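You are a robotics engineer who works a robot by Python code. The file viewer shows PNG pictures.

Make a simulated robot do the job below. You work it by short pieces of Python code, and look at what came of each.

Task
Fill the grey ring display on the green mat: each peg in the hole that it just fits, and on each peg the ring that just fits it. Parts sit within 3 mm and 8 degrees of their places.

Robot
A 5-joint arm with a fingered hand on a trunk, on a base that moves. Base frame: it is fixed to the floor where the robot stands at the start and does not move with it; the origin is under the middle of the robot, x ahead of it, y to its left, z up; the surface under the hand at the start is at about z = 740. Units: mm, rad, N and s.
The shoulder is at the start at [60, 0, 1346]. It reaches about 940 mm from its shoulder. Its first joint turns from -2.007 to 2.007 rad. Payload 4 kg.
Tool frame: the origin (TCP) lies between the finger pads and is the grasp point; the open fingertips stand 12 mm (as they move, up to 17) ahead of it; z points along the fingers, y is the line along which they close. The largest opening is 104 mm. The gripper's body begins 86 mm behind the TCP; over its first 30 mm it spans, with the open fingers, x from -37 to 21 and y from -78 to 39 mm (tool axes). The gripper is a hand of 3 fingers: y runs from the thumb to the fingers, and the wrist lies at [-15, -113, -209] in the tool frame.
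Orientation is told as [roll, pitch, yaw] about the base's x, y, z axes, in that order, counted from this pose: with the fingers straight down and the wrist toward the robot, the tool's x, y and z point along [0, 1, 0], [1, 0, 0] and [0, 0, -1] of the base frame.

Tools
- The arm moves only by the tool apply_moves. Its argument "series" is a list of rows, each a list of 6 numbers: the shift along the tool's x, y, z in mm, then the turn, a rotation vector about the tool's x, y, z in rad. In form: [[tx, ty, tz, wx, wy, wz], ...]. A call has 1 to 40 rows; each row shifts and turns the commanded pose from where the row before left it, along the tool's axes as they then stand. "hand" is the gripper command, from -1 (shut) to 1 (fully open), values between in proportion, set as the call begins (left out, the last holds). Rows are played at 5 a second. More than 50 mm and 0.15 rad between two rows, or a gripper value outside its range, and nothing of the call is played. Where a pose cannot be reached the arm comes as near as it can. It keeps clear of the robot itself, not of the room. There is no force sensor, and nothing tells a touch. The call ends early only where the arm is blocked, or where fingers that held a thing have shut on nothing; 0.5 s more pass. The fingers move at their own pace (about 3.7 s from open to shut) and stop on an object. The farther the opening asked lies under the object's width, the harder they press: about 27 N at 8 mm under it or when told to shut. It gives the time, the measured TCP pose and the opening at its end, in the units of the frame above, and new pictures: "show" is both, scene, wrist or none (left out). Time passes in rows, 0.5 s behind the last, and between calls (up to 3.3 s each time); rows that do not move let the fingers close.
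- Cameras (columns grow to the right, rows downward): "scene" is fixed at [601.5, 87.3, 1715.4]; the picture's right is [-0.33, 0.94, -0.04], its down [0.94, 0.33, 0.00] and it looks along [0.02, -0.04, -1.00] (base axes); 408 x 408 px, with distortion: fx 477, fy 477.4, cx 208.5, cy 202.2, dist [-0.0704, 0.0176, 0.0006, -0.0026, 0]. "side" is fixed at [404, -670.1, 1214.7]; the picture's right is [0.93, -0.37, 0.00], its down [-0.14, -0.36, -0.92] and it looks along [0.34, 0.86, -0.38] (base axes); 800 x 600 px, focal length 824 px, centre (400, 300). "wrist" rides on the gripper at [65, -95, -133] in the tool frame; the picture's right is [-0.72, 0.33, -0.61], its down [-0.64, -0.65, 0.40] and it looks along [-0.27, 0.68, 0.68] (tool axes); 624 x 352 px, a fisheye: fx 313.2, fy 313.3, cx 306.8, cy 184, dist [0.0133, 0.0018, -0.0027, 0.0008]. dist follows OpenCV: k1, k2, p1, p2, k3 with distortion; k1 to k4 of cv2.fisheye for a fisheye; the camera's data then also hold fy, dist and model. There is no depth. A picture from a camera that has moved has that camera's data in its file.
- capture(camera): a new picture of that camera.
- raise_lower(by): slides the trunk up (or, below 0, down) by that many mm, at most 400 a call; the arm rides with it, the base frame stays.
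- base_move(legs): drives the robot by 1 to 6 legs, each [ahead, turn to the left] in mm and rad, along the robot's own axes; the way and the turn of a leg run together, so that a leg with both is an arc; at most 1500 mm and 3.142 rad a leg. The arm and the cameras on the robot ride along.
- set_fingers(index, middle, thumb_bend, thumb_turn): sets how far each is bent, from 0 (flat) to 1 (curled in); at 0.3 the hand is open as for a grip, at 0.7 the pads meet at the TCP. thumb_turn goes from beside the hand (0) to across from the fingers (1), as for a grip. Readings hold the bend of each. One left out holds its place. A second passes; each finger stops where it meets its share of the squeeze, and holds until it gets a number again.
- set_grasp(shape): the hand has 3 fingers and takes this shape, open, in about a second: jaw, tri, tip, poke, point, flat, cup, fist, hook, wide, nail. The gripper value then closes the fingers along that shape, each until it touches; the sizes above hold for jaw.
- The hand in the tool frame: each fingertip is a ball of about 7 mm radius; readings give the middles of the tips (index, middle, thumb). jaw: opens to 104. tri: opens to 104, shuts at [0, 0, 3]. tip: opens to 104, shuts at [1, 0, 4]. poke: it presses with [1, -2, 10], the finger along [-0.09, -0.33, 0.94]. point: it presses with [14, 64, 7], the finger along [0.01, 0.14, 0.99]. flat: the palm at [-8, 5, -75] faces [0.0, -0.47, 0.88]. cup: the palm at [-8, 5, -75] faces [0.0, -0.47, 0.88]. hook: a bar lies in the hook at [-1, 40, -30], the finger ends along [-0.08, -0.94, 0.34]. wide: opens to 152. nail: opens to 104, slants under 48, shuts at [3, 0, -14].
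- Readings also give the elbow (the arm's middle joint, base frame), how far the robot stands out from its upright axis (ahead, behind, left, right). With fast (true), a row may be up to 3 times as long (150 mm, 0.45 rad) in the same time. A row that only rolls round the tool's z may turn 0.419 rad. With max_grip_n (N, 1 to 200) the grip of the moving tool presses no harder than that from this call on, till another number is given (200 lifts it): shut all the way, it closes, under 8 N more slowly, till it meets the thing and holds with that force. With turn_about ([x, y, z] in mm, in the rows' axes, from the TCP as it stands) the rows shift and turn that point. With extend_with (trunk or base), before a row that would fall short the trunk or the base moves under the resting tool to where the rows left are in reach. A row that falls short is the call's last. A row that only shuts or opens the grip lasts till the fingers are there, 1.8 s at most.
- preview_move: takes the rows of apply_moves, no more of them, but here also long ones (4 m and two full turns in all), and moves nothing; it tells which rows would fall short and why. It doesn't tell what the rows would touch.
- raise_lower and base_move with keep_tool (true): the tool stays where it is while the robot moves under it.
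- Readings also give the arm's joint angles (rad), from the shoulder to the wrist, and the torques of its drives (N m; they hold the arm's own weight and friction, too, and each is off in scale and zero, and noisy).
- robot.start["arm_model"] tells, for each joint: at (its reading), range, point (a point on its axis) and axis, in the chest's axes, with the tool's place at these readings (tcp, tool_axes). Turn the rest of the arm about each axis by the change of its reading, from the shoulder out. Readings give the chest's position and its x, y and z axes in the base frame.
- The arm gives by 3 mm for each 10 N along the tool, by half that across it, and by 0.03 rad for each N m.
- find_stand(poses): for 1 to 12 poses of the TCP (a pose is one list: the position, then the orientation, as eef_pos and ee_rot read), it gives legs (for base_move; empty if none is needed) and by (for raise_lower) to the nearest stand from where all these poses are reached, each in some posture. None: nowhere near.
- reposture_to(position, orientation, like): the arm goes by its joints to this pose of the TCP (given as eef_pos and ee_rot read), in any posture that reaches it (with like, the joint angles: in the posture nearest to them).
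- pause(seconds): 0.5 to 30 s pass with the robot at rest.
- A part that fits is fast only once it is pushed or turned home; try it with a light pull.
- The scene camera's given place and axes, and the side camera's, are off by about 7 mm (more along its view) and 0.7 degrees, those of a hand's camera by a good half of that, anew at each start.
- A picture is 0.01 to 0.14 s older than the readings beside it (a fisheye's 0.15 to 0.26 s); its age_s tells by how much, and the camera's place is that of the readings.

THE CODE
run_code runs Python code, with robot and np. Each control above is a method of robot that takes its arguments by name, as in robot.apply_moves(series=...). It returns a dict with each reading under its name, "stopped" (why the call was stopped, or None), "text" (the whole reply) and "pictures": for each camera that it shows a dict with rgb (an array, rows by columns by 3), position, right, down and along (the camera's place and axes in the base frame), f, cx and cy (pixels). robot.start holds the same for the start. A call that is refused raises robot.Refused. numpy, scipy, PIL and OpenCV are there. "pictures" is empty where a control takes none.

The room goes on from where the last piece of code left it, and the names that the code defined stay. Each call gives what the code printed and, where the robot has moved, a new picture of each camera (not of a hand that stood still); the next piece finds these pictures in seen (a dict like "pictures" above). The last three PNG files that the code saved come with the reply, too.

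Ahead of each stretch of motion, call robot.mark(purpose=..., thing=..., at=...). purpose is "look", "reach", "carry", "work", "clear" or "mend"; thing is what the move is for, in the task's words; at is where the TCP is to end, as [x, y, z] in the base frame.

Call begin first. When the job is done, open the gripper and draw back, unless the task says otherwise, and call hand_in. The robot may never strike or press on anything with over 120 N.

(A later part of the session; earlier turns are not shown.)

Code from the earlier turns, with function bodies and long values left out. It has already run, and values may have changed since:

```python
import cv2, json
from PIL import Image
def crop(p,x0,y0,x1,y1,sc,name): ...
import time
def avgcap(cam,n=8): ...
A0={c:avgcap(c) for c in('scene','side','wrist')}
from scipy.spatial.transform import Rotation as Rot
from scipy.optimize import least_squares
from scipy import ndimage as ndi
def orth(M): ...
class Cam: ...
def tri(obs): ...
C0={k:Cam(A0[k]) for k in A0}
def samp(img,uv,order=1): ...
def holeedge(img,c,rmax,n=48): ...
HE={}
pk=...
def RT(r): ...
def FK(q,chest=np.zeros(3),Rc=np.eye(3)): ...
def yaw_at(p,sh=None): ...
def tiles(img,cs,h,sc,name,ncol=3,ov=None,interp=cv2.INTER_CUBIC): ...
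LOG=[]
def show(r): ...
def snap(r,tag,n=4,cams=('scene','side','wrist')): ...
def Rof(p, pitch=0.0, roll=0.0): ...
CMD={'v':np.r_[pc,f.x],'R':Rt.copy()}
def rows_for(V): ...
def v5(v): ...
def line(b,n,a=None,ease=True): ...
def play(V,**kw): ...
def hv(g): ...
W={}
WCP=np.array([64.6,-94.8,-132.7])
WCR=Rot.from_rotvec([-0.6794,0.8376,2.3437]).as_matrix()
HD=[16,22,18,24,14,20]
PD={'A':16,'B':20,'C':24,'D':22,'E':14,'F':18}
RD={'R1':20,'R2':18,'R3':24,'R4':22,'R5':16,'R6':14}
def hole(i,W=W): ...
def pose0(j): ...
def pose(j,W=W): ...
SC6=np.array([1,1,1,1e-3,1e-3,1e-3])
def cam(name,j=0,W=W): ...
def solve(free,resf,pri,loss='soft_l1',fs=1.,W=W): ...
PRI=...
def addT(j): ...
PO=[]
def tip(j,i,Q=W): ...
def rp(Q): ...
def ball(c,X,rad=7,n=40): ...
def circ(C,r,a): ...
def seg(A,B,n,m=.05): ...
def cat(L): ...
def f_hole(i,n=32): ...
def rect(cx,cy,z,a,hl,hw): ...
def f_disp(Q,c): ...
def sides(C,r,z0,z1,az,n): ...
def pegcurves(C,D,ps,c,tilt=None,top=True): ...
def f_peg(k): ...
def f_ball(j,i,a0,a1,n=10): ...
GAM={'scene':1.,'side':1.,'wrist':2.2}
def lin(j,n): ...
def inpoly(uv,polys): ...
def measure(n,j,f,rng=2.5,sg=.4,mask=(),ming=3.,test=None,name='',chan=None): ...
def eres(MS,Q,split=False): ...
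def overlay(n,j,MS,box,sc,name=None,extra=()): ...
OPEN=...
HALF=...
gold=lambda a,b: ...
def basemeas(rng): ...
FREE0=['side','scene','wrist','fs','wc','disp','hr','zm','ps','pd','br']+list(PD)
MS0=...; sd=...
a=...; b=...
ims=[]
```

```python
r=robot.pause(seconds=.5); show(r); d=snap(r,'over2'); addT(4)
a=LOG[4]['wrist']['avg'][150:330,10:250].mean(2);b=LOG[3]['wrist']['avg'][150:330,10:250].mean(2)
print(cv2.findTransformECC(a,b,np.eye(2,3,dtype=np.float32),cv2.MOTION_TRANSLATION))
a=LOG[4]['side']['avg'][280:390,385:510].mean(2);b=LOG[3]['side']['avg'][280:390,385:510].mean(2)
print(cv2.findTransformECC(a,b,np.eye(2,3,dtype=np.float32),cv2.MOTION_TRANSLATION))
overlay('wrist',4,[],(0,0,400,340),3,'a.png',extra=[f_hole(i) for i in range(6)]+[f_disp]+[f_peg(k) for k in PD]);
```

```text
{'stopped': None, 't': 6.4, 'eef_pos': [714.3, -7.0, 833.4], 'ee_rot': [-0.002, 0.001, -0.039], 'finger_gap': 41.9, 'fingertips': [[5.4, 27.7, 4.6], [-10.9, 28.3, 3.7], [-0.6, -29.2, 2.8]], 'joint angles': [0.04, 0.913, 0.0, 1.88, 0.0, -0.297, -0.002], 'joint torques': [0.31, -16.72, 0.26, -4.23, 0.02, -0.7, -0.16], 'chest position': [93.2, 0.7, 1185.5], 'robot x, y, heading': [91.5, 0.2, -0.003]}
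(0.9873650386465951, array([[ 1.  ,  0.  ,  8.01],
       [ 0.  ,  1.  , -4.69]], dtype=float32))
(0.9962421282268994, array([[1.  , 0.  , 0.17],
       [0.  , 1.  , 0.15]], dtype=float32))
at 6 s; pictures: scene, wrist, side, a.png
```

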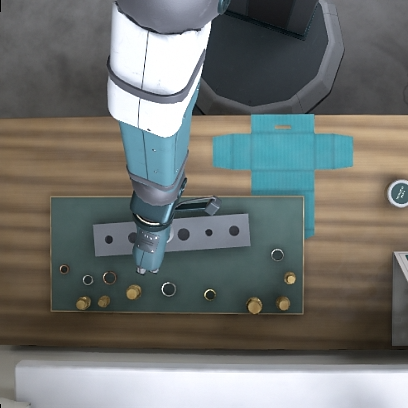

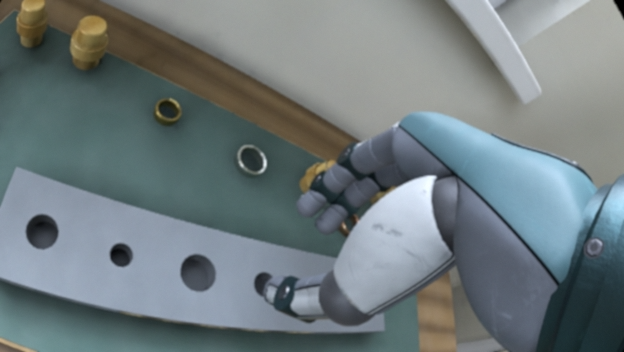

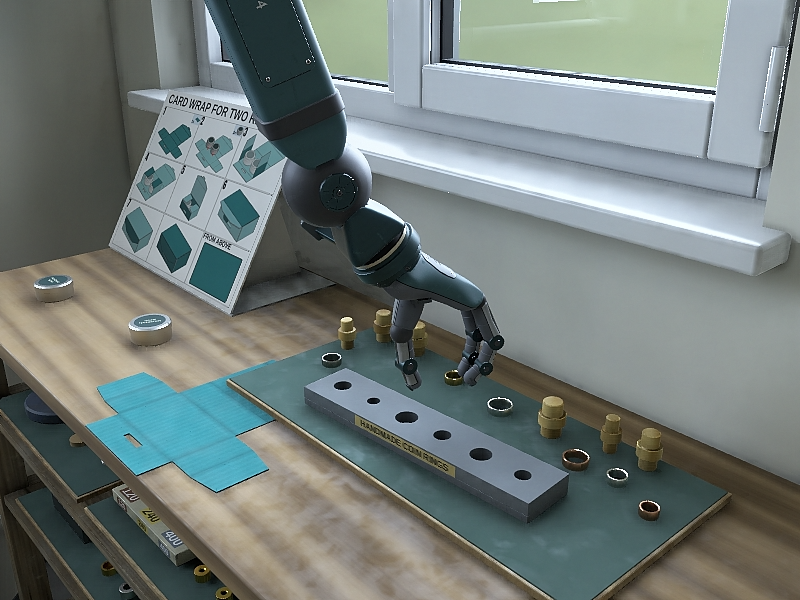

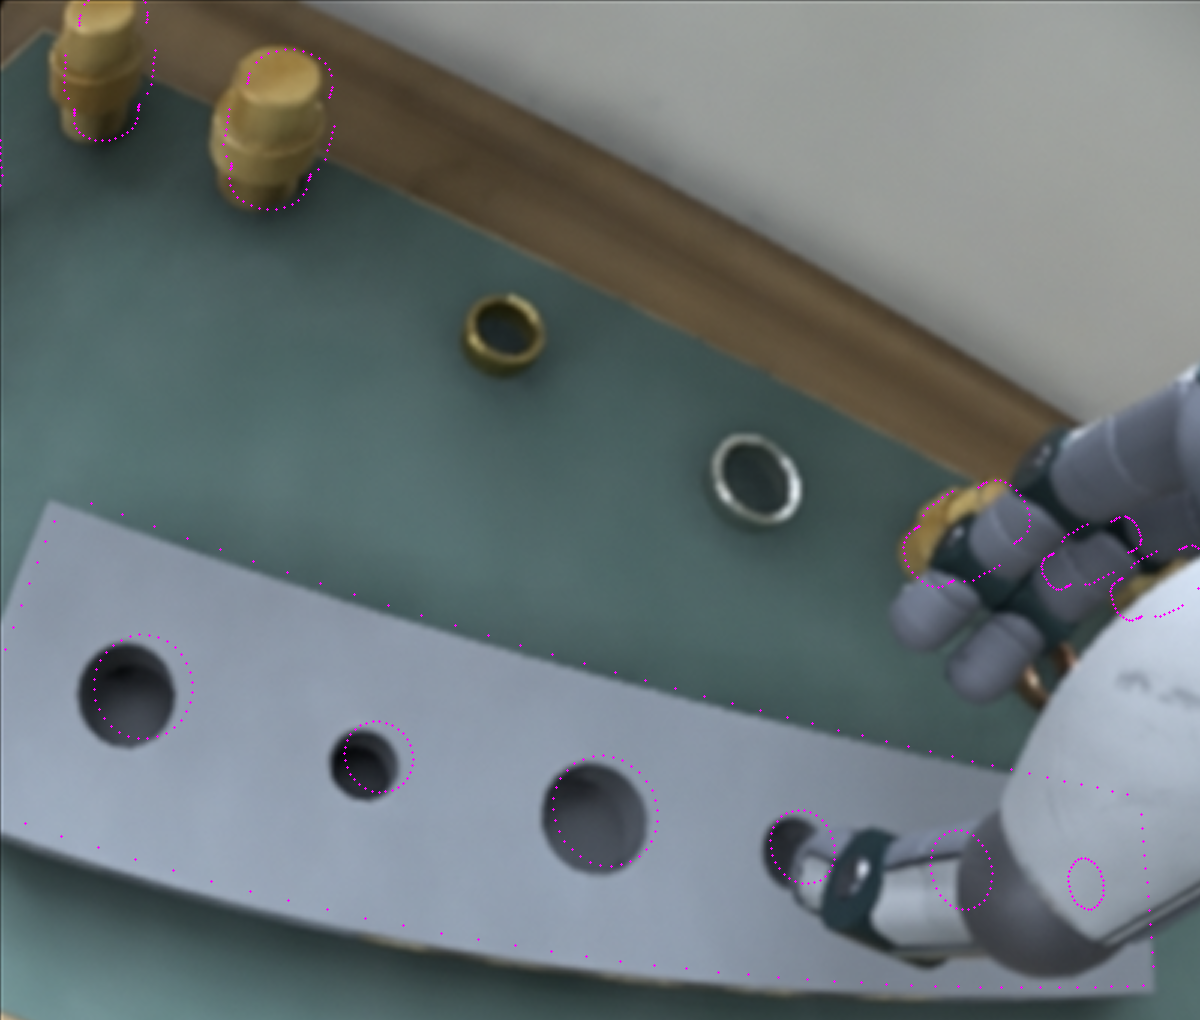

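```python
PRI['T3']=(0,np.array([10,10,10,30,30,30.]))
for j in(0,1,2): PRI['T%d'%j]=(0,np.array([.8,.8,.6,2,2,2]))
PO=[(n,4,(lambda Q,i=f.__defaults__[1]:tip(4,i,Q)),uv,sg) if (n=='side' and j==3) else (n,j,f,uv,sg) for n,j,f,uv,sg in PO]
for i,c in[(5,(127/3,695/3)),(4,(365/3,765/3)),(3,(595/3,818/3))]: PO.append(('wrist',4,lambda Q,i=i:hole(i,Q),np.array(c),.5))
for k,uv in[('C',(282/3,74/3)),('R2',(506/3,326/3)),('R3',(756/3,479/3))]:
    PO.append(('wrist',4,lambda Q,k=k:np.r_[Q[k],Q['zm'][0]+(39 if k in PD else 9.5)],np.array(uv),.7))
sd=solve(['side','scene','wrist','fs','wc','disp','zm']+list(pk)+['T0','T2','T3','T4'],rp,PRI,fs=2)
W['disp'][5:]=155.5,32; W['T1'][:]=0
def basemeas(rng):
    MS=[]
    for n,j,mask in[('scene',0,[]),('side',0,[]),('wrist',0,OPEN),('wrist',1,OPEN),('wrist',2,OPEN),('wrist',3,HALF),('wrist',4,HALF)]:
        for i in range(6): MS.append(measure(n,j,f_hole(i),rng,sg=.25,mask=mask,name='h%d'%i))
        MS.append(measure(n,j,f_disp,rng,sg=.25,mask=mask,name='disp'))
        for k in PD: MS.append(measure(n,j,f_peg(k),rng,sg=.6,mask=mask,test=gold,name=k))
    for n,j,i,a0,a1 in[('side',0,2,-15,85),('side',0,1,80,150),('side',1,2,-15,85),('side',1,1,80,150),('side',2,2,-15,85),('side',2,1,80,150),('side',4,2,-20,80),('side',4,1,110,170),('wrist',4,0,80,200),('wrist',4,1,50,190),('wrist',0,0,90,200),('wrist',0,1,60,180)]:
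        MS.append(measure(n,j,f_ball(j,i,a0,a1),rng,sg=.8,name='b%d'%i))
    return [m for m in MS if m['ok'].sum()>2]
for rng in(3,2.,2.):
    MS0=basemeas(rng); sd=solve(FREE0+['T0','T1','T2','T3','T4'],lambda Q:eres(MS0,Q),PRI)
for k in sd: print(k,W[k],sd[k])
def rep(MS): print([(m['n'][:2],m['j'],m['name'],int(m['ok'].sum()),round(float(np.median(e)*m['sg']),2),round(float(e.std()*m['sg']),2)) for m,e in zip(MS,eres(MS,W,True))])
rep([m for m in MS0 if m['j']==4 or m['name'][0]=='b'])
ims=[]
for n,j,h,sc in[('side',0,15,10),('side',1,15,10),('side',2,15,10),('side',4,15,10),('wrist',0,30,5),('wrist',4,30,5)]:
    c=cam(n,j); ims.append(tiles(LOG[j][n]['rgb'],[c.proj(tip(j,i)) for i in range(3)],h,sc,None,ncol=1,ov=[ball(c,tip(j,i),W['br'][i]) for i in range(3)]))
Image.fromarray(np.hstack(ims)).save('a.png')
```

```text
side [-2.27 -0.76  0.58  1.63  3.95  2.04] [1.7  0.74 2.25 0.86 2.13 1.  ]
scene [ 1.03 -2.    5.26  0.05 -0.95 -0.55] [2.76 3.64 3.1  3.91 2.92 2.21]
wrist [-2.37 -0.7   3.8  -1.23  0.78 -5.77] [0.4  0.4  0.52 2.1  2.18 1.42]
fs [ 0.42 -0.8  -3.57] [2.83 2.31 1.14]
wc [0.01 1.19] [0.54 0.45]
disp [700.6    0.29 773.42   1.98  49.82 154.43  31.83] [0.48 0.43 0.48 0.   0.1  0.31 0.07]
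hr [ 7.98 10.96  9.06 12.13  7.17 10.17] [0.05 0.04 0.04 0.03 0.02 0.03]
zm [752.94] [0.55]
ps [-0.22  3.15 -0.55 13.4  25.   38.54 -1.19] [0.08 0.09 0.09 0.24 2.   0.19 0.17]
pd [ 0.3   0.18  0.24 -0.39 -0.15 -0.19] [0.17 0.16 0.16 0.18 0.18 0.18]
br [6.48 7.23 7.87] [0.21 0.19 0.25]
A [701.49 248.82] [0.77 0.68]
B [753.33 252.93] [0.82 0.71]
C [776.59 200.79] [0.77 0.64]
D [832.81 -31.89] [0.65 0.59]
E [870.88 -82.6 ] [0.73 0.68]
F [ 888.38 -120.64] [0.77 0.74]
T0 [-0.13 -0.52 -0.28 -0.19 -1.01  0.31] [0.48 0.5  0.38 1.11 1.12 1.09]
T1 [-1.57 -0.25  0.48 -1.2  -1.26  0.1 ] [0.41 0.42 0.37 1.14 1.18 1.07]
T2 [ 1.08  0.47 -0.37  0.11  1.05  0.17] [0.38 0.38 0.33 1.09 1.13 1.08]
T3 [ -6.43   2.46   0.96  -1.03 -21.85   1.06] [0.41 0.41 0.37 1.43 1.69 1.08]
T4 [ 0.3   0.1   0.13 -0.11  0.7  -0.92] [0.4  0.41 0.37 1.28 1.36 1.07]
[('wr', 4, 'h2', 15, -0.2, 0.08), ('wr', 4, 'h3', 32, -0.1, 0.12), ('wr', 4, 'h4', 32, -0.09, 0.12), ('wr', 4, 'h5', 32, -0.09, 0.09), ('wr', 4, 'disp', 75, -0.0, 0.15), ('wr', 4, 'B', 34, -0.09, 0.3), ('wr', 4, 'C', 54, 0.0, 0.51), ('wr', 4, 'D', 24, 0.08, 0.54), ('si', 0, 'b2', 10, -0.22, 0.18), ('si', 0, 'b1', 10, -0.32, 0.27), ('si', 1, 'b2', 3, -1.28, 0.54), ('si', 1, 'b1', 10, -0.25, 0.94), ('si', 2, 'b2', 10, -0.08, 0.11), ('si', 2, 'b1', 10, -0.2, 0.16), ('si', 4, 'b2', 10, 0.3, 0.4), ('si', 4, 'b1', 10, -0.0, 0.24), ('wr', 4, 'b0', 5, 1.15, 0.63), ('wr', 4, 'b1', 5, -0.04, 0.81), ('wr', 0, 'b0', 10, -0.02, 0.16), ('wr', 0, 'b1', 10, 0.17, 0.18)]
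at 6 s; pictures: a.png
```

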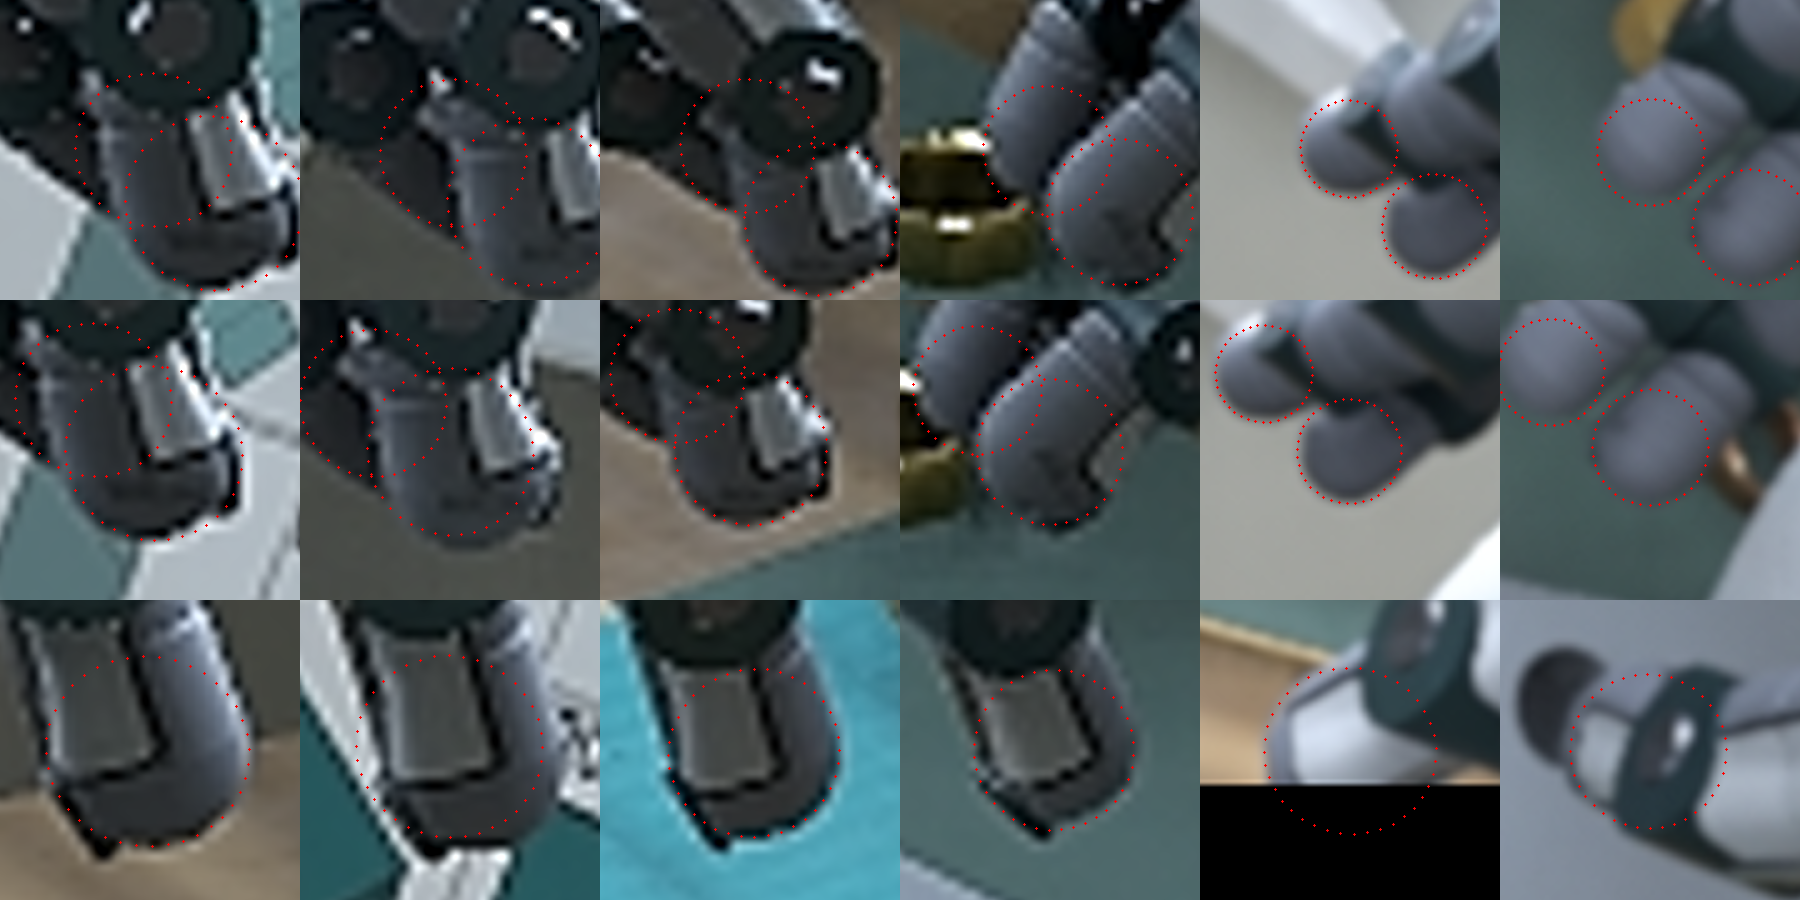

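```python
def tcp_for(X,off,pitch=0.,roll=0.):
    X=np.array(X,float);p=X.copy()
    for i in range(4): p=X-Rof(p,pitch,roll)@np.array(off)
    return np.r_[p,pitch,roll]
def hold(V,n=2): return list(V)+[V[-1]]*n
def spline(pts,n,w=None):
    # smooth Bezier through control points from the present pose, eased at both ends
    P=np.array([CMD['v']]+[v5(p) for p in pts]); from math import comb
    m=len(P)-1; t=np.linspace(0,1,400); B=sum(comb(m,i)*(t**i*(1-t)**(m-i))[:,None]*P[i] for i in range(m+1))
    L=np.r_[0,np.cumsum(np.linalg.norm(np.diff(B[:,:3],axis=0),axis=1))]; u=np.arange(1,n+1)/n; u=.15*u+.85*(3*u*u-2*u**3)
    return [np.array([np.interp(x*L[-1],L,B[:,k]) for k in range(5)]) for x in u]
GO=[-2.,0.6,3.7]
g=tcp_for(np.r_[W['D'],785],GO); print(g)
r=play(hold(spline([np.r_[g[:2],833],g+[0,0,22,0,0]],6))); d=snap(r,'hoverD'); j=len(LOG)-1; addT(j)
overlay('wrist',j,[],(0,0,400,340),3,'a.png',extra=[f_hole(i) for i in range(6)]+[f_disp]+[f_peg(k) for k in PD]);
overlay('side',j,[],(480,330,640,460),7,'b.png',extra=[f_ball(j,i,0,350,36) for i in range(3)]+[f_peg(k) for k in PD]);
```

```text
[832.35 -29.86 788.7    0.     0.  ]
t 8.2 stopped None cmd [832.35 -29.86 810.7 ] meas [832.5 -29.9 809.5] err [ 0.15 -0.04 -1.2 ] rot err(tool,mrad) [-0.  -2.  -3.2] gap 42.1 tips [[5.4, 27.7, 4.6], [-10.9, 28.3, 3.7], [-0.6, -29.2, 2.8]] tq [0.37, -19.72, 0.56, -6.31, -0.02, -0.58, -0.12] chest z 1185.5
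at 8 s; pictures: scene, wrist, side, a.png, b.png
```

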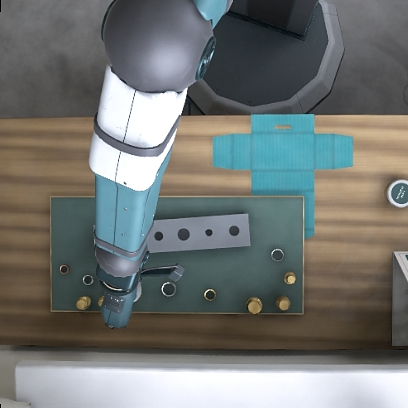

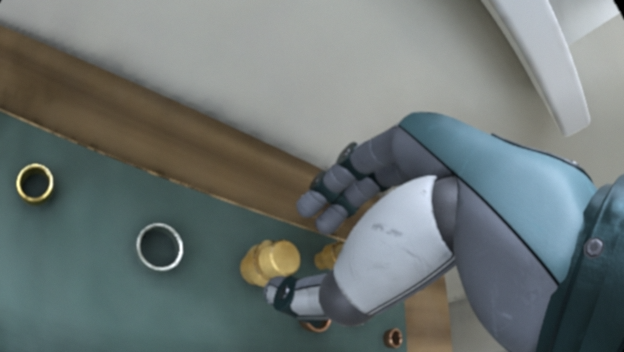

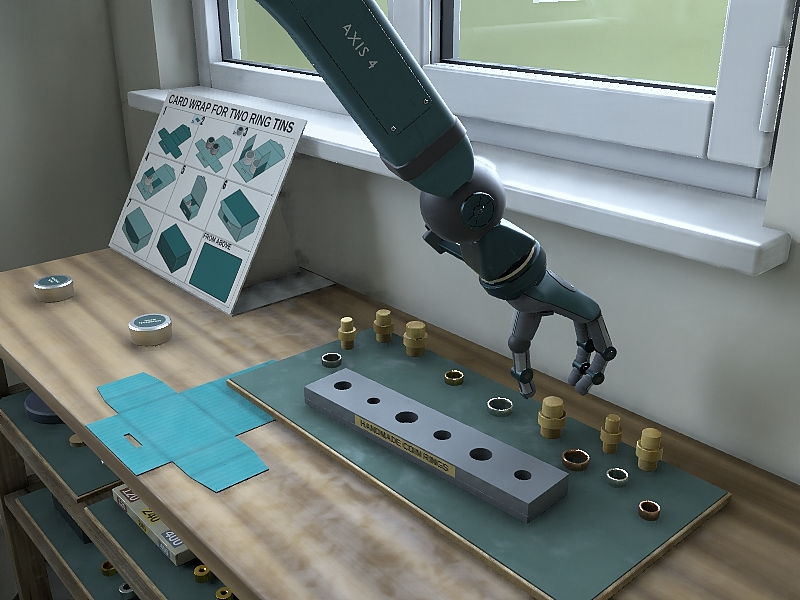

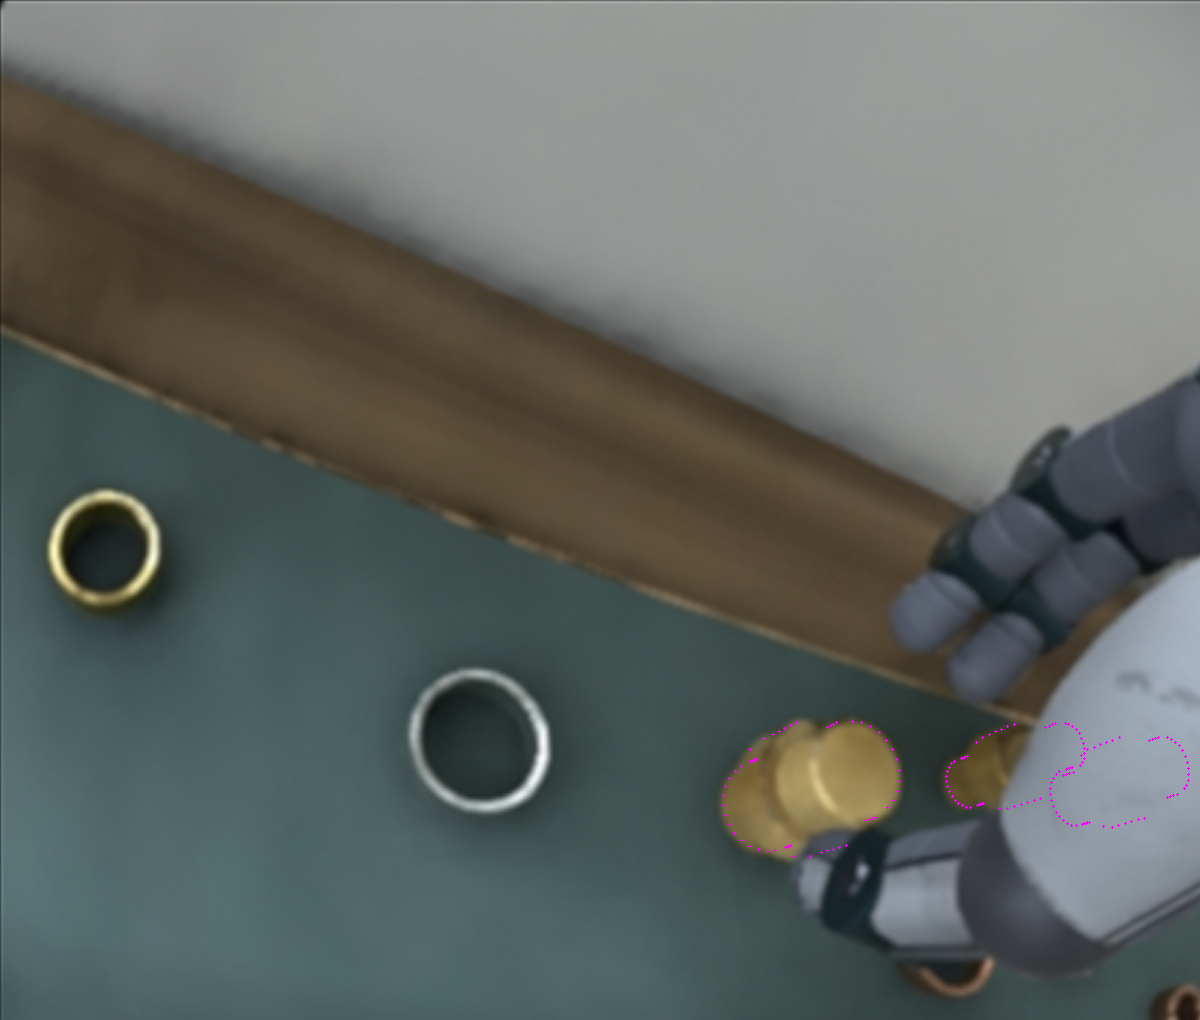

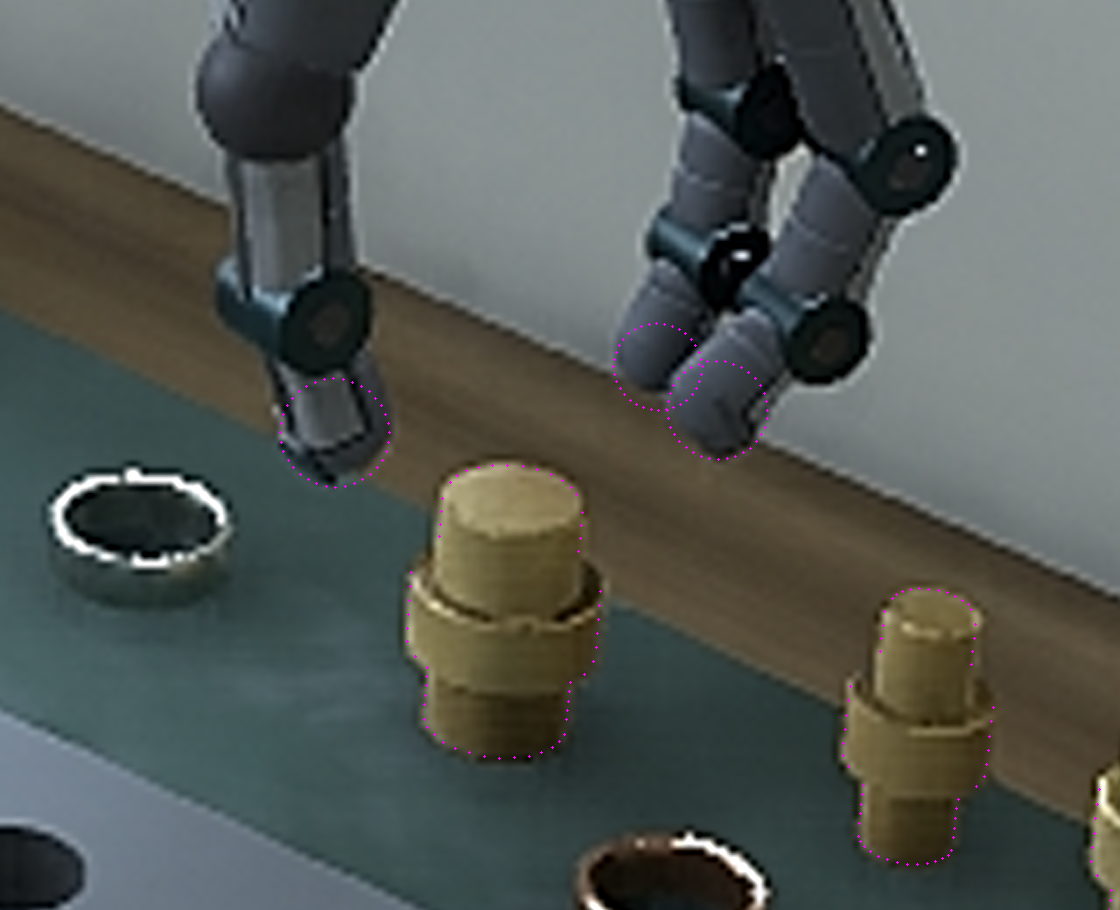

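```python
RK=list(RD)
W['rr']=np.array([RD[k]/2+1.2 for k in RK]); W['rh']=np.full(6,9.5); PRI['rr']=(W['rr'].copy(),1.); PRI['rh']=(9.5,1.5)
def f_ring(k,n=28): return lambda Q,c:circ(np.r_[Q[k],Q['zm'][0]+Q['rh'][RK.index(k)]],Q['rr'][RK.index(k)],np.linspace(0,2*np.pi,n,endpoint=False))
def ridge(n,j,f,rng=2.5,sg=.6,mask=(),name='',minc=6):
    c=cam(n,j); X,T=f(W,c); uv=c.proj(X); t=c.proj(X+.05*T)-uv; t/=np.linalg.norm(t,axis=1,keepdims=True); nr=np.stack([-t[:,1],t[:,0]],-1)
    sx=np.arange(-rng-2,rng+2.001,.1); img=LOG[j][n]['avg'][...,0]
    pr=np.mean([samp(img,uv[:,None]+sx[None,:,None]*nr[:,None]+o*t[:,None]) for o in(-.7,0,.7)],0)
    g=ndi.gaussian_filter1d(pr,12 if n=='wrist' else 6,axis=1,mode='nearest'); gi=g[:,20:-20]; i=gi.argmax(1); off=sx[20:-20][i]
    ok=(i>0)&(i<gi.shape[1]-1)&(gi.max(1)-np.maximum(g[:,0],g[:,-1])>minc)
    h,w=img.shape[:2]; ok&=(uv[:,0]>4)&(uv[:,0]<w-4)&(uv[:,1]>4)&(uv[:,1]<h-4)
    if len(mask): ok&=~inpoly(uv,mask)
    return dict(n=n,j=j,f=f,ok=ok,m=uv+off[:,None]*nr,nr=nr,sg=sg,name=name)
for j in(1,2): PRI['T%d'%j]=(0,np.array([3,1,3,3,3,3.]))
def basemeas(rng):
    MS=[]
    for n,j,mask in[('scene',0,[]),('side',0,[]),('wrist',0,OPEN),('wrist',1,OPEN),('wrist',2,OPEN),('wrist',4,HALF),('wrist',5,HALF)]:
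        for i in range(6): MS.append(measure(n,j,f_hole(i),rng,sg=.25,mask=mask,name='h%d'%i))
        MS.append(measure(n,j,f_disp,rng,sg=.25,mask=mask,name='disp'))
        for k in PD: MS.append(measure(n,j,f_peg(k),rng,sg=.6,mask=mask,test=gold,name=k))
        for k in RK: MS.append(ridge(n,j,f_ring(k),rng if n=='wrist' else 1.8,sg=.6,mask=mask,name=k))
    for n,j,i,a0,a1 in[('side',0,2,-15,85),('side',0,1,80,150),('side',4,2,-20,80),('side',4,1,110,170),('side',5,2,-20,80),('side',5,1,110,170),('wrist',5,1,50,190),('wrist',0,1,60,180)]:
        MS.append(measure(n,j,f_ball(j,i,a0,a1),rng,sg=1.,name='b%d'%i))
    return [m for m in MS if m['ok'].sum()>2]
FREE0=['side','scene','wrist','fs','wc','disp','hr','zm','ps','pd','br','rr','rh']+list(PD)+RK
t0=time.time()
for rng in(4,2.):
    MS0=basemeas(rng); sd=solve(FREE0+['T0','T1','T2','T4','T5'],lambda Q:eres(MS0,Q),PRI)
print(time.time()-t0)
for k in sd: print(k,W[k],sd[k])
rep([m for m in MS0 if m['j']==5 or m['name'][0] in 'bR'])
p,R=pose(5); print('peg in tool',(np.r_[W['D'],W['zm']]-p)@R, 'pose-cmd',p-CMD['v'][:3])
overlay('wrist',5,MS0,(0,140,410,352),4,'a.png');
```

```text
51.64460325241089
side [-1.72 -0.67 -1.38  1.27  3.17  3.04] [1.51 0.83 2.31 0.89 1.83 0.91]
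scene [ 1.92 -3.77  3.33 -1.42 -1.47 -0.21] [2.43 3.3  3.16 3.52 2.55 1.86]
wrist [-2.6  -1.28  3.51 -1.6   0.12 -6.1 ] [0.42 0.46 0.57 2.09 2.14 1.48]
fs [-0.07 -0.85 -4.05] [2.83 2.27 1.21]
wc [-0.15  0.74] [0.56 0.48]
disp [700.41   0.3  772.63   1.98  50.   154.96  31.91] [0.46 0.43 0.48 0.   0.1  0.31 0.07]
hr [ 8.   10.99  9.04 12.14  7.13 10.19] [0.05 0.04 0.04 0.04 0.03 0.03]
zm [751.82] [0.53]
ps [-0.21  3.22 -0.65 13.65 25.01 38.69 -1.03] [0.09 0.09 0.1  0.25 2.   0.18 0.16]
pd [ 0.24  0.18  0.17 -0.26 -0.19 -0.15] [0.17 0.17 0.16 0.16 0.18 0.18]
br [7.   7.03 7.73] [0.4  0.26 0.3 ]
rr [11.6  10.41 13.33 12.31  9.3   8.41] [0.1  0.06 0.06 0.11 0.12 0.09]
rh [7.58 7.4  7.32 7.29 7.49 7.42] [0.23 0.2  0.18 0.19 0.24 0.21]
A [701.32 249.67] [0.72 0.72]
B [753.26 253.79] [0.73 0.73]
C [776.6  201.43] [0.68 0.64]
D [833.04 -32.04] [0.55 0.47]
E [871.29 -82.68] [0.6  0.52]
F [ 888.68 -121.12] [0.64 0.57]
R1 [668.23 213.32] [0.68 0.67]
R2 [788.67 113.32] [0.59 0.53]
R3 [806.22  31.2 ] [0.55 0.46]
R4 [825.57 -89.85] [0.57 0.51]
R5 [ 845.11 -131.02] [0.63 0.57]
R6 [ 841.59 -184.37] [0.64 0.61]
T0 [-0.7  -0.31 -0.1  -0.82 -1.4   0.72] [0.61 0.52 0.46 1.16 1.25 1.13]
T1 [-2.09 -0.16  1.04 -1.42 -1.15  0.65] [0.54 0.44 0.51 1.25 1.44 1.14]
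T2 [ 0.4   0.51 -0.65 -0.35  0.61  0.36] [0.49 0.41 0.39 1.2  1.34 1.17]
T4 [ 0.22 -0.09 -0.36 -0.06  1.69 -0.48] [0.33 0.31 0.33 1.24 1.35 1.07]
T5 [ 0.16  0.11  0.43 -0.    0.33 -1.08] [0.39 0.38 0.35 1.5  1.85 1.27]
[('sc', 0, 'R1', 27, 0.01, 0.18), ('sc', 0, 'R2', 28, 0.03, 0.11), ('sc', 0, 'R3', 28, 0.04, 0.14), ('sc', 0, 'R4', 27, 0.07, 0.11), ('sc', 0, 'R5', 28, 0.05, 0.16), ('sc', 0, 'R6', 28, -0.02, 0.1), ('si', 0, 'R1', 28, 0.08, 0.24), ('si', 0, 'R2', 28, -0.09, 0.17), ('si', 0, 'R3', 28, -0.02, 0.16), ('si', 0, 'R4', 28, -0.18, 0.19), ('si', 0, 'R5', 28, -0.06, 0.19), ('si', 0, 'R6', 28, -0.08, 0.16), ('wr', 0, 'R1', 21, -0.05, 0.24), ('wr', 0, 'R2', 22, 0.02, 0.3), ('wr', 0, 'R3', 23, -0.1, 0.22), ('wr', 0, 'R4', 14, 0.12, 0.11), ('wr', 0, 'R5', 5, 0.15, 0.18), ('wr', 0, 'R6', 4, 0.09, 0.12), ('wr', 1, 'R1', 28, 0.04, 0.19), ('wr', 1, 'R2', 28, -0.18, 0.17), ('wr', 1, 'R3', 27, -0.2, 0.23), ('wr', 1, 'R4', 28, 0.06, 0.23), ('wr', 1, 'R5', 18, -0.0, 0.34), ('wr', 2, 'R1', 28, -0.25, 0.25), ('wr', 2, 'R2', 18, -0.03, 0.32), ('wr', 2, 'R3', 21, 0.19, 0.58), ('wr', 2, 'R4', 15, 0.19, 0.45), ('wr', 4, 'R2', 28, -0.08, 0.2), ('wr', 4, 'R3', 28, 0.04, 0.14), ('wr', 5, 'D', 36, -0.1, 0.37), ('wr', 5, 'E', 22, -0.05, 0.14), ('wr', 5, 'R2', 28, 0.05, 0.13), ('wr', 5, 'R3', 28, 0.0, 0.13), ('wr', 5, 'R4', 7, 0.02, 0.13), ('wr', 5, 'R6', 28, -0.02, 0.22), ('si', 0, 'b2', 10, -0.28, 0.18), ('si', 0, 'b1', 10, -0.55, 0.14), ('si', 4, 'b2', 9, 0.27, 0.34), ('si', 4, 'b1', 10, -0.27, 0.25), ('si', 5, 'b2', 10, 0.02, 0.36), ('si', 5, 'b1', 10, 0.16, 0.22), ('wr', 5, 'b1', 9, 0.84, 0.95), ('wr', 0, 'b1', 10, -0.02, 0.14)]
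peg in tool [-2.1   0.54 58.11] pose-cmd [ 0.31  0.07 -0.77]
at 8 s; pictures: a.png
```

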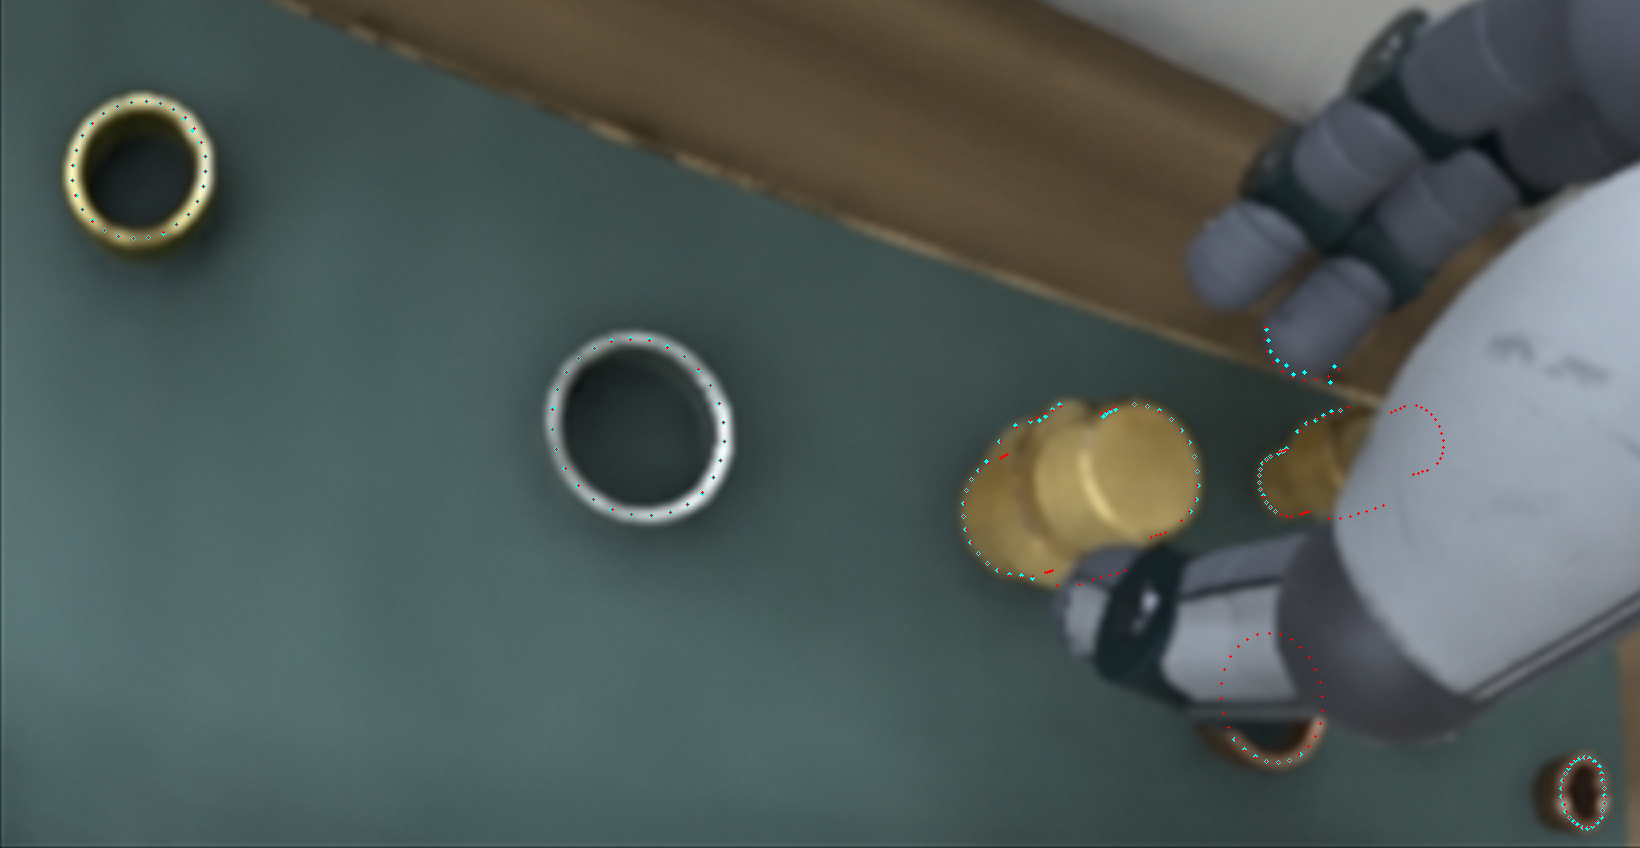

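```python
g=CMD['v']+[0,0,-22.4,0,0]
r=play(line(g,3))
r=play([CMD['v']]*2,hand=-1,max_grip_n=12); d=snap(r,'gripD'); j=len(LOG)-1; addT(j); print(r['bend'])
overlay('wrist',j,[],(200,170,380,330),7,'a.png',extra=[f_peg(k) for k in PD]);
overlay('side',j,[],(490,360,620,460),10,'b.png',extra=[f_ball(j,i,0,350,36) for i in range(3)]+[f_peg(k) for k in PD]);
```

```text
t 9.2 stopped None cmd [832.35 -29.86 788.3 ] meas [833.2 -29.8 788.7] err [0.85 0.06 0.4 ] rot err(tool,mrad) [-0.  -2.  -3.2] gap 42.1 tips [[5.4, 27.7, 4.6], [-10.9, 28.3, 3.7], [-0.6, -29.2, 2.8]] tq [1.05, -19.76, 0.32, -6.63, -0.03, -0.56, -0.22] chest z 1185.5
t 11.5 stopped None cmd [832.35 -29.86 788.3 ] meas [833.2 -30.  788.8] err [ 0.85 -0.14  0.5 ] rot err(tool,mrad) [-0.  -2.  -3.2] gap 15.3 tips [[5.7, 11.3, 3.1], [-10.8, 13.0, 3.1], [-0.1, -16.9, 3.6]] tq [1.0, -20.18, 0.52, -5.96, -0.02, -0.57, -0.14] chest z 1185.5
[0.68, 0.65, 0.63, 1.0]
at 11 s; pictures: scene, wrist, side, a.png, b.png
```

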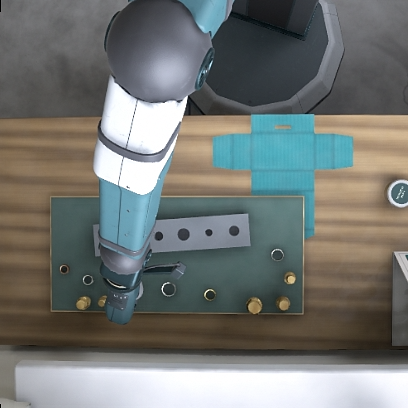

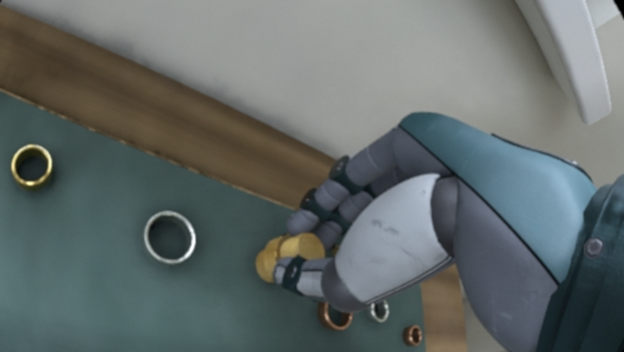

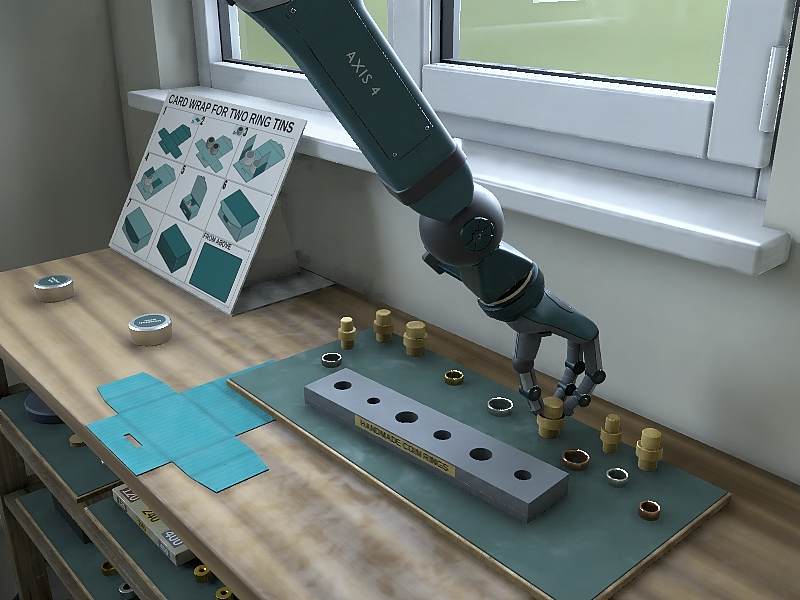

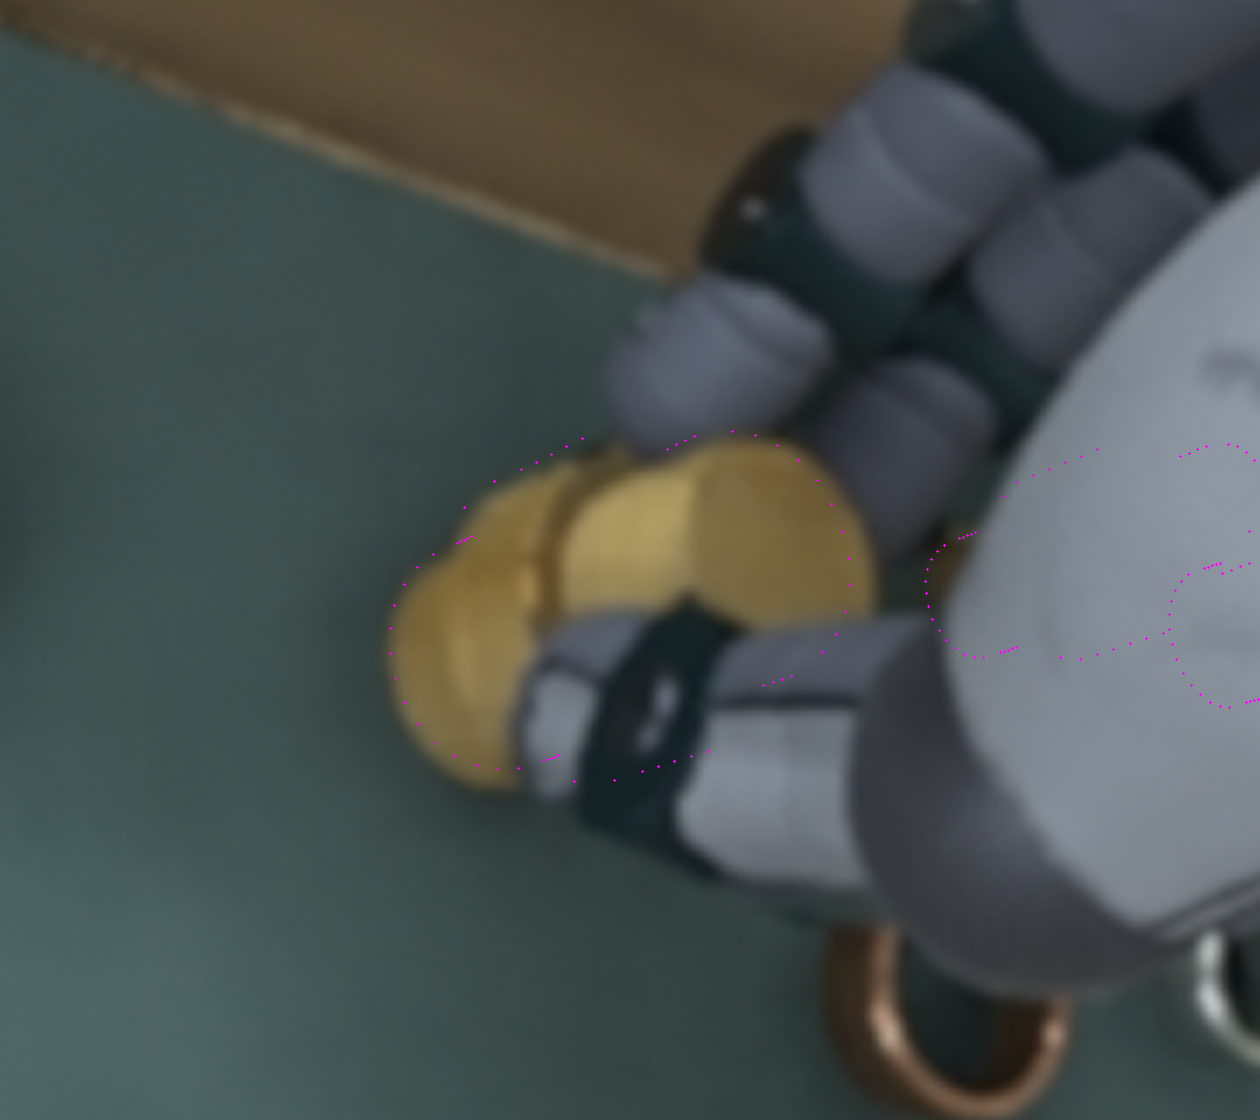

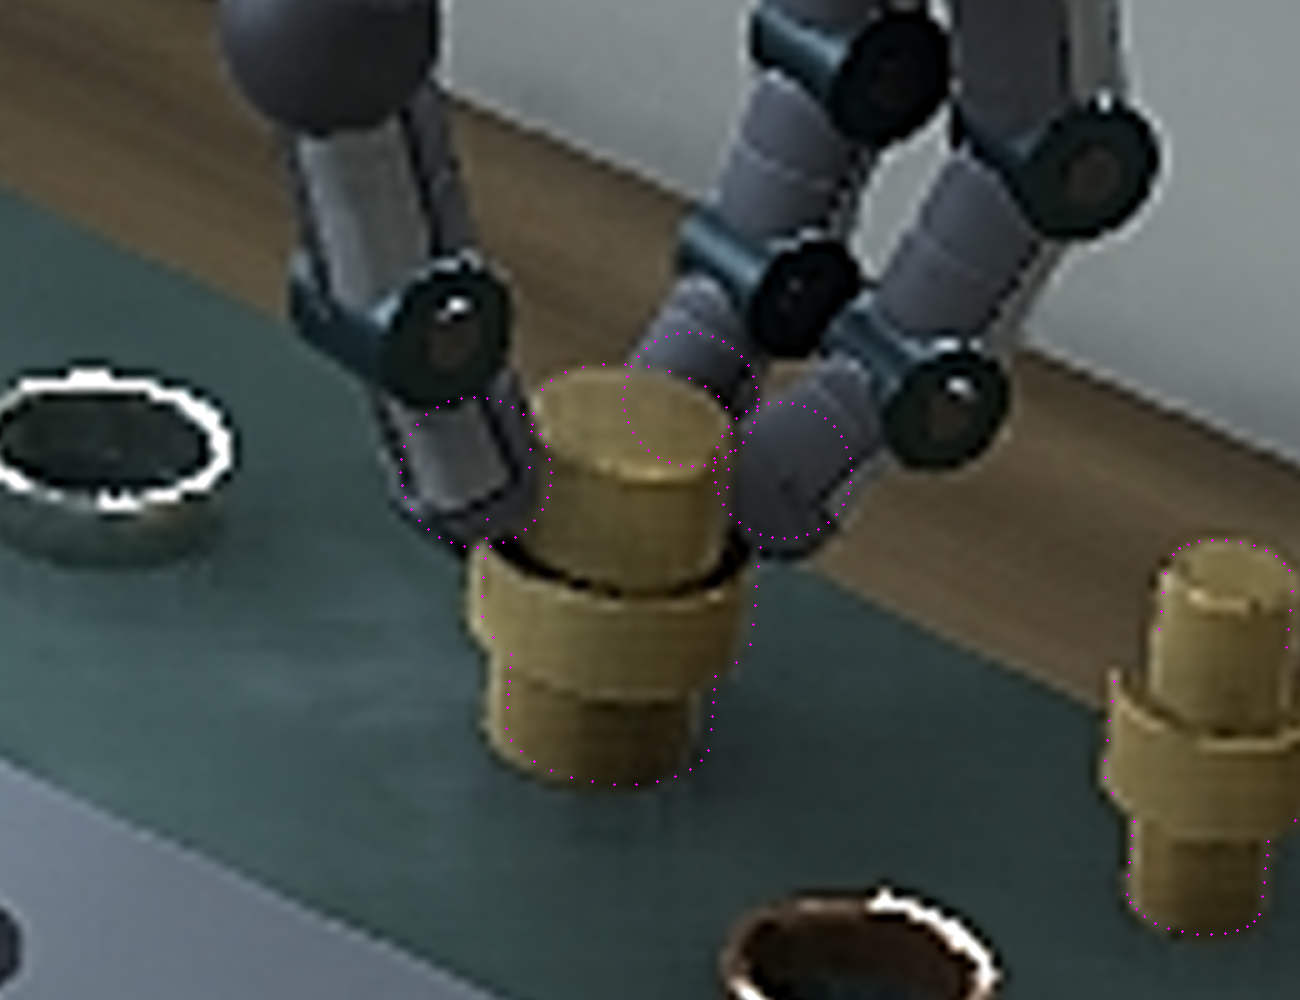

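```python
BODY=[(318,275),(338,240),(372,196),(345,160),(415,106),(624,160),(624,352),(480,352),(450,275),(372,312),(340,318),(320,300)]
def hull(P): return cv2.convexHull(np.array(P,np.float32))[:,0]
def masks(j,n='wrist',fingers=True):
    c=cam(n,j); p,R=pose(j); M=[]
    if n=='wrist':
        M.append(BODY); t=tip(j,2)
        M.append(hull(np.vstack([ball(c,t,9.5),ball(c,t+R@[0,-4,-13],11.5),[(330,262),(330,308)]])))
        if fingers:
            for i in(0,1): M.append(hull(np.vstack([ball(c,tip(j,i),9),[(335,150),(380,190),(350,240)]])))
    elif n=='side':
        for i,dy in((2,-5),(1,10),(0,10)):
            if i==0 and not fingers: continue
            t=tip(j,i); M.append(hull(np.vstack([ball(c,t,9),ball(c,t+R@[0,dy,-14],10.5),ball(c,t+R@[0,dy*2.2,-40],12)])))
    return M
def f_held(key,k): return lambda Q,c:pegcurves(Q[key][:3],PD[k],Q['ps'],c,tilt=Q[key][3:]*1e-3)
FREEH=set(range(6)); FREEP=set(PD); FREER=set(RK); SET={}
def scenemeas(j,rng):
    mk=masks(j); MS=[]
    if LOG[j].get('heldmask') is not None: mk=mk+[LOG[j]['heldmask']]
    c=cam('wrist',j)
    for k,i in SET.items(): mk.append(hull(np.vstack([c.proj(circ(hole(i)+[0,0,z],PD[k]/2+dr,np.linspace(0,6.28,20))[0]) for z,dr in((0,5),(20,5),(27,1.5))])))
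    for i in FREEH: MS.append(measure('wrist',j,f_hole(i),rng,sg=.25,mask=mk,name='h%d'%i))
    MS.append(measure('wrist',j,f_disp,rng,sg=.3,mask=mk,name='disp'))
    for k in FREEP: MS.append(measure('wrist',j,f_peg(k),rng,sg=.6,mask=mk,test=gold,name=k))
    for k in FREER: MS.append(ridge('wrist',j,f_ring(k),rng,sg=.5,mask=mk,name=k))
    return [m for m in MS if m['ok'].sum()>2]
KEEP={}
def fitpose(j):
    for rng in(4,2):
        MS=scenemeas(j,rng); sd=solve(['T%d'%j],lambda Q:eres(MS,Q),PRI)
    KEEP[j]=MS; p,R=pose(j); c=LOG[j]['r'].get('cmd',CMD['v'])
    print('T',W['T%d'%j],'sd',sd['T%d'%j],'pose-cmd',p-c[:3],'rot-cmd',1000*Rot.from_matrix(R@Rof(c[:3],c[3],c[4]).T).as_rotvec(),'rms',eres(MS,W).std().round(2)); return MS
goldch=lambda g:-(g[...,0]-g[...,2])
def fitheld(j,k,init,rngs=(4,2.5,1.5),chan=None):
    key='P%d'%j; W[key]=np.array(init,float); PRI[key]=(W[key].copy(),np.array([3,3,3,100,100.]))
    for rng in rngs:
        MS=[measure(n,j,f_held(key,k),rng*(1.5 if n=='wrist' else 1),sg=.5,mask=masks(j,n,False),test=gold,name='held',ming=2,chan=chan) for n in('side','wrist')]
        sd=solve([key],lambda Q:eres(MS,Q),PRI)
    p,R=pose(j); ax=np.r_[W[key][3:]*1e-3,1]; ax/=np.linalg.norm(ax)
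    print('peg',W[key],'sd',sd[key],'in tool',(W[key][:3]-p)@R,'axis in tool',1000*(ax@R)); rep(MS)
    return MS
def view(j,MS,X,extra=(),hs=(36,66)):
    ims=[]
    for n,h in zip(('side','wrist'),hs):
        u=np.round(cam(n,j).proj(X)); ims.append(overlay(n,j,MS,(u[0]-h,u[1]-h,u[0]+h,u[1]+h),792/(2*h),extra=extra))
    Image.fromarray(np.hstack([i[:790,:790] for i in ims])).save('a.png')
FREEP.discard('D')
M1=fitpose(6); M2=fitheld(6,'D',np.r_[W['D']+[-2,0],W['zm'],40,0],chan=goldch); M2=fitheld(6,'D',np.r_[W['D']+[-2,0],W['zm'],40,0]); view(6,M1+M2,W['P6'][:3]+[0,0,18])
```

```text
T [-0.91  0.6  -0.47 -0.3  -0.18 -0.84] sd [0.08 0.07 0.1  0.88 1.92 0.55] pose-cmd [-0.06  0.46  0.03] rot-cmd [-2.3  -0.05  2.35] rms 0.45
peg [830.64 -31.99 752.05  39.78 -37.34] sd [0.14 0.14 0.12 7.22 7.12] in tool [-2.61 -1.49 36.29] axis in tool [ -36.96   42.21 -998.42]
[('si', 6, 'held', 42, -0.11, 0.25), ('wr', 6, 'held', 36, -0.03, 0.51)]
peg [830.54 -31.92 752.09  42.85 -38.6 ] sd [0.14 0.14 0.12 7.42 7.23] in tool [-2.54 -1.59 36.24] axis in tool [ -38.01   45.34 -998.25]
[('si', 6, 'held', 42, -0.11, 0.28), ('wr', 6, 'held', 36, -0.04, 0.52)]
at 11 s; pictures: a.png
```

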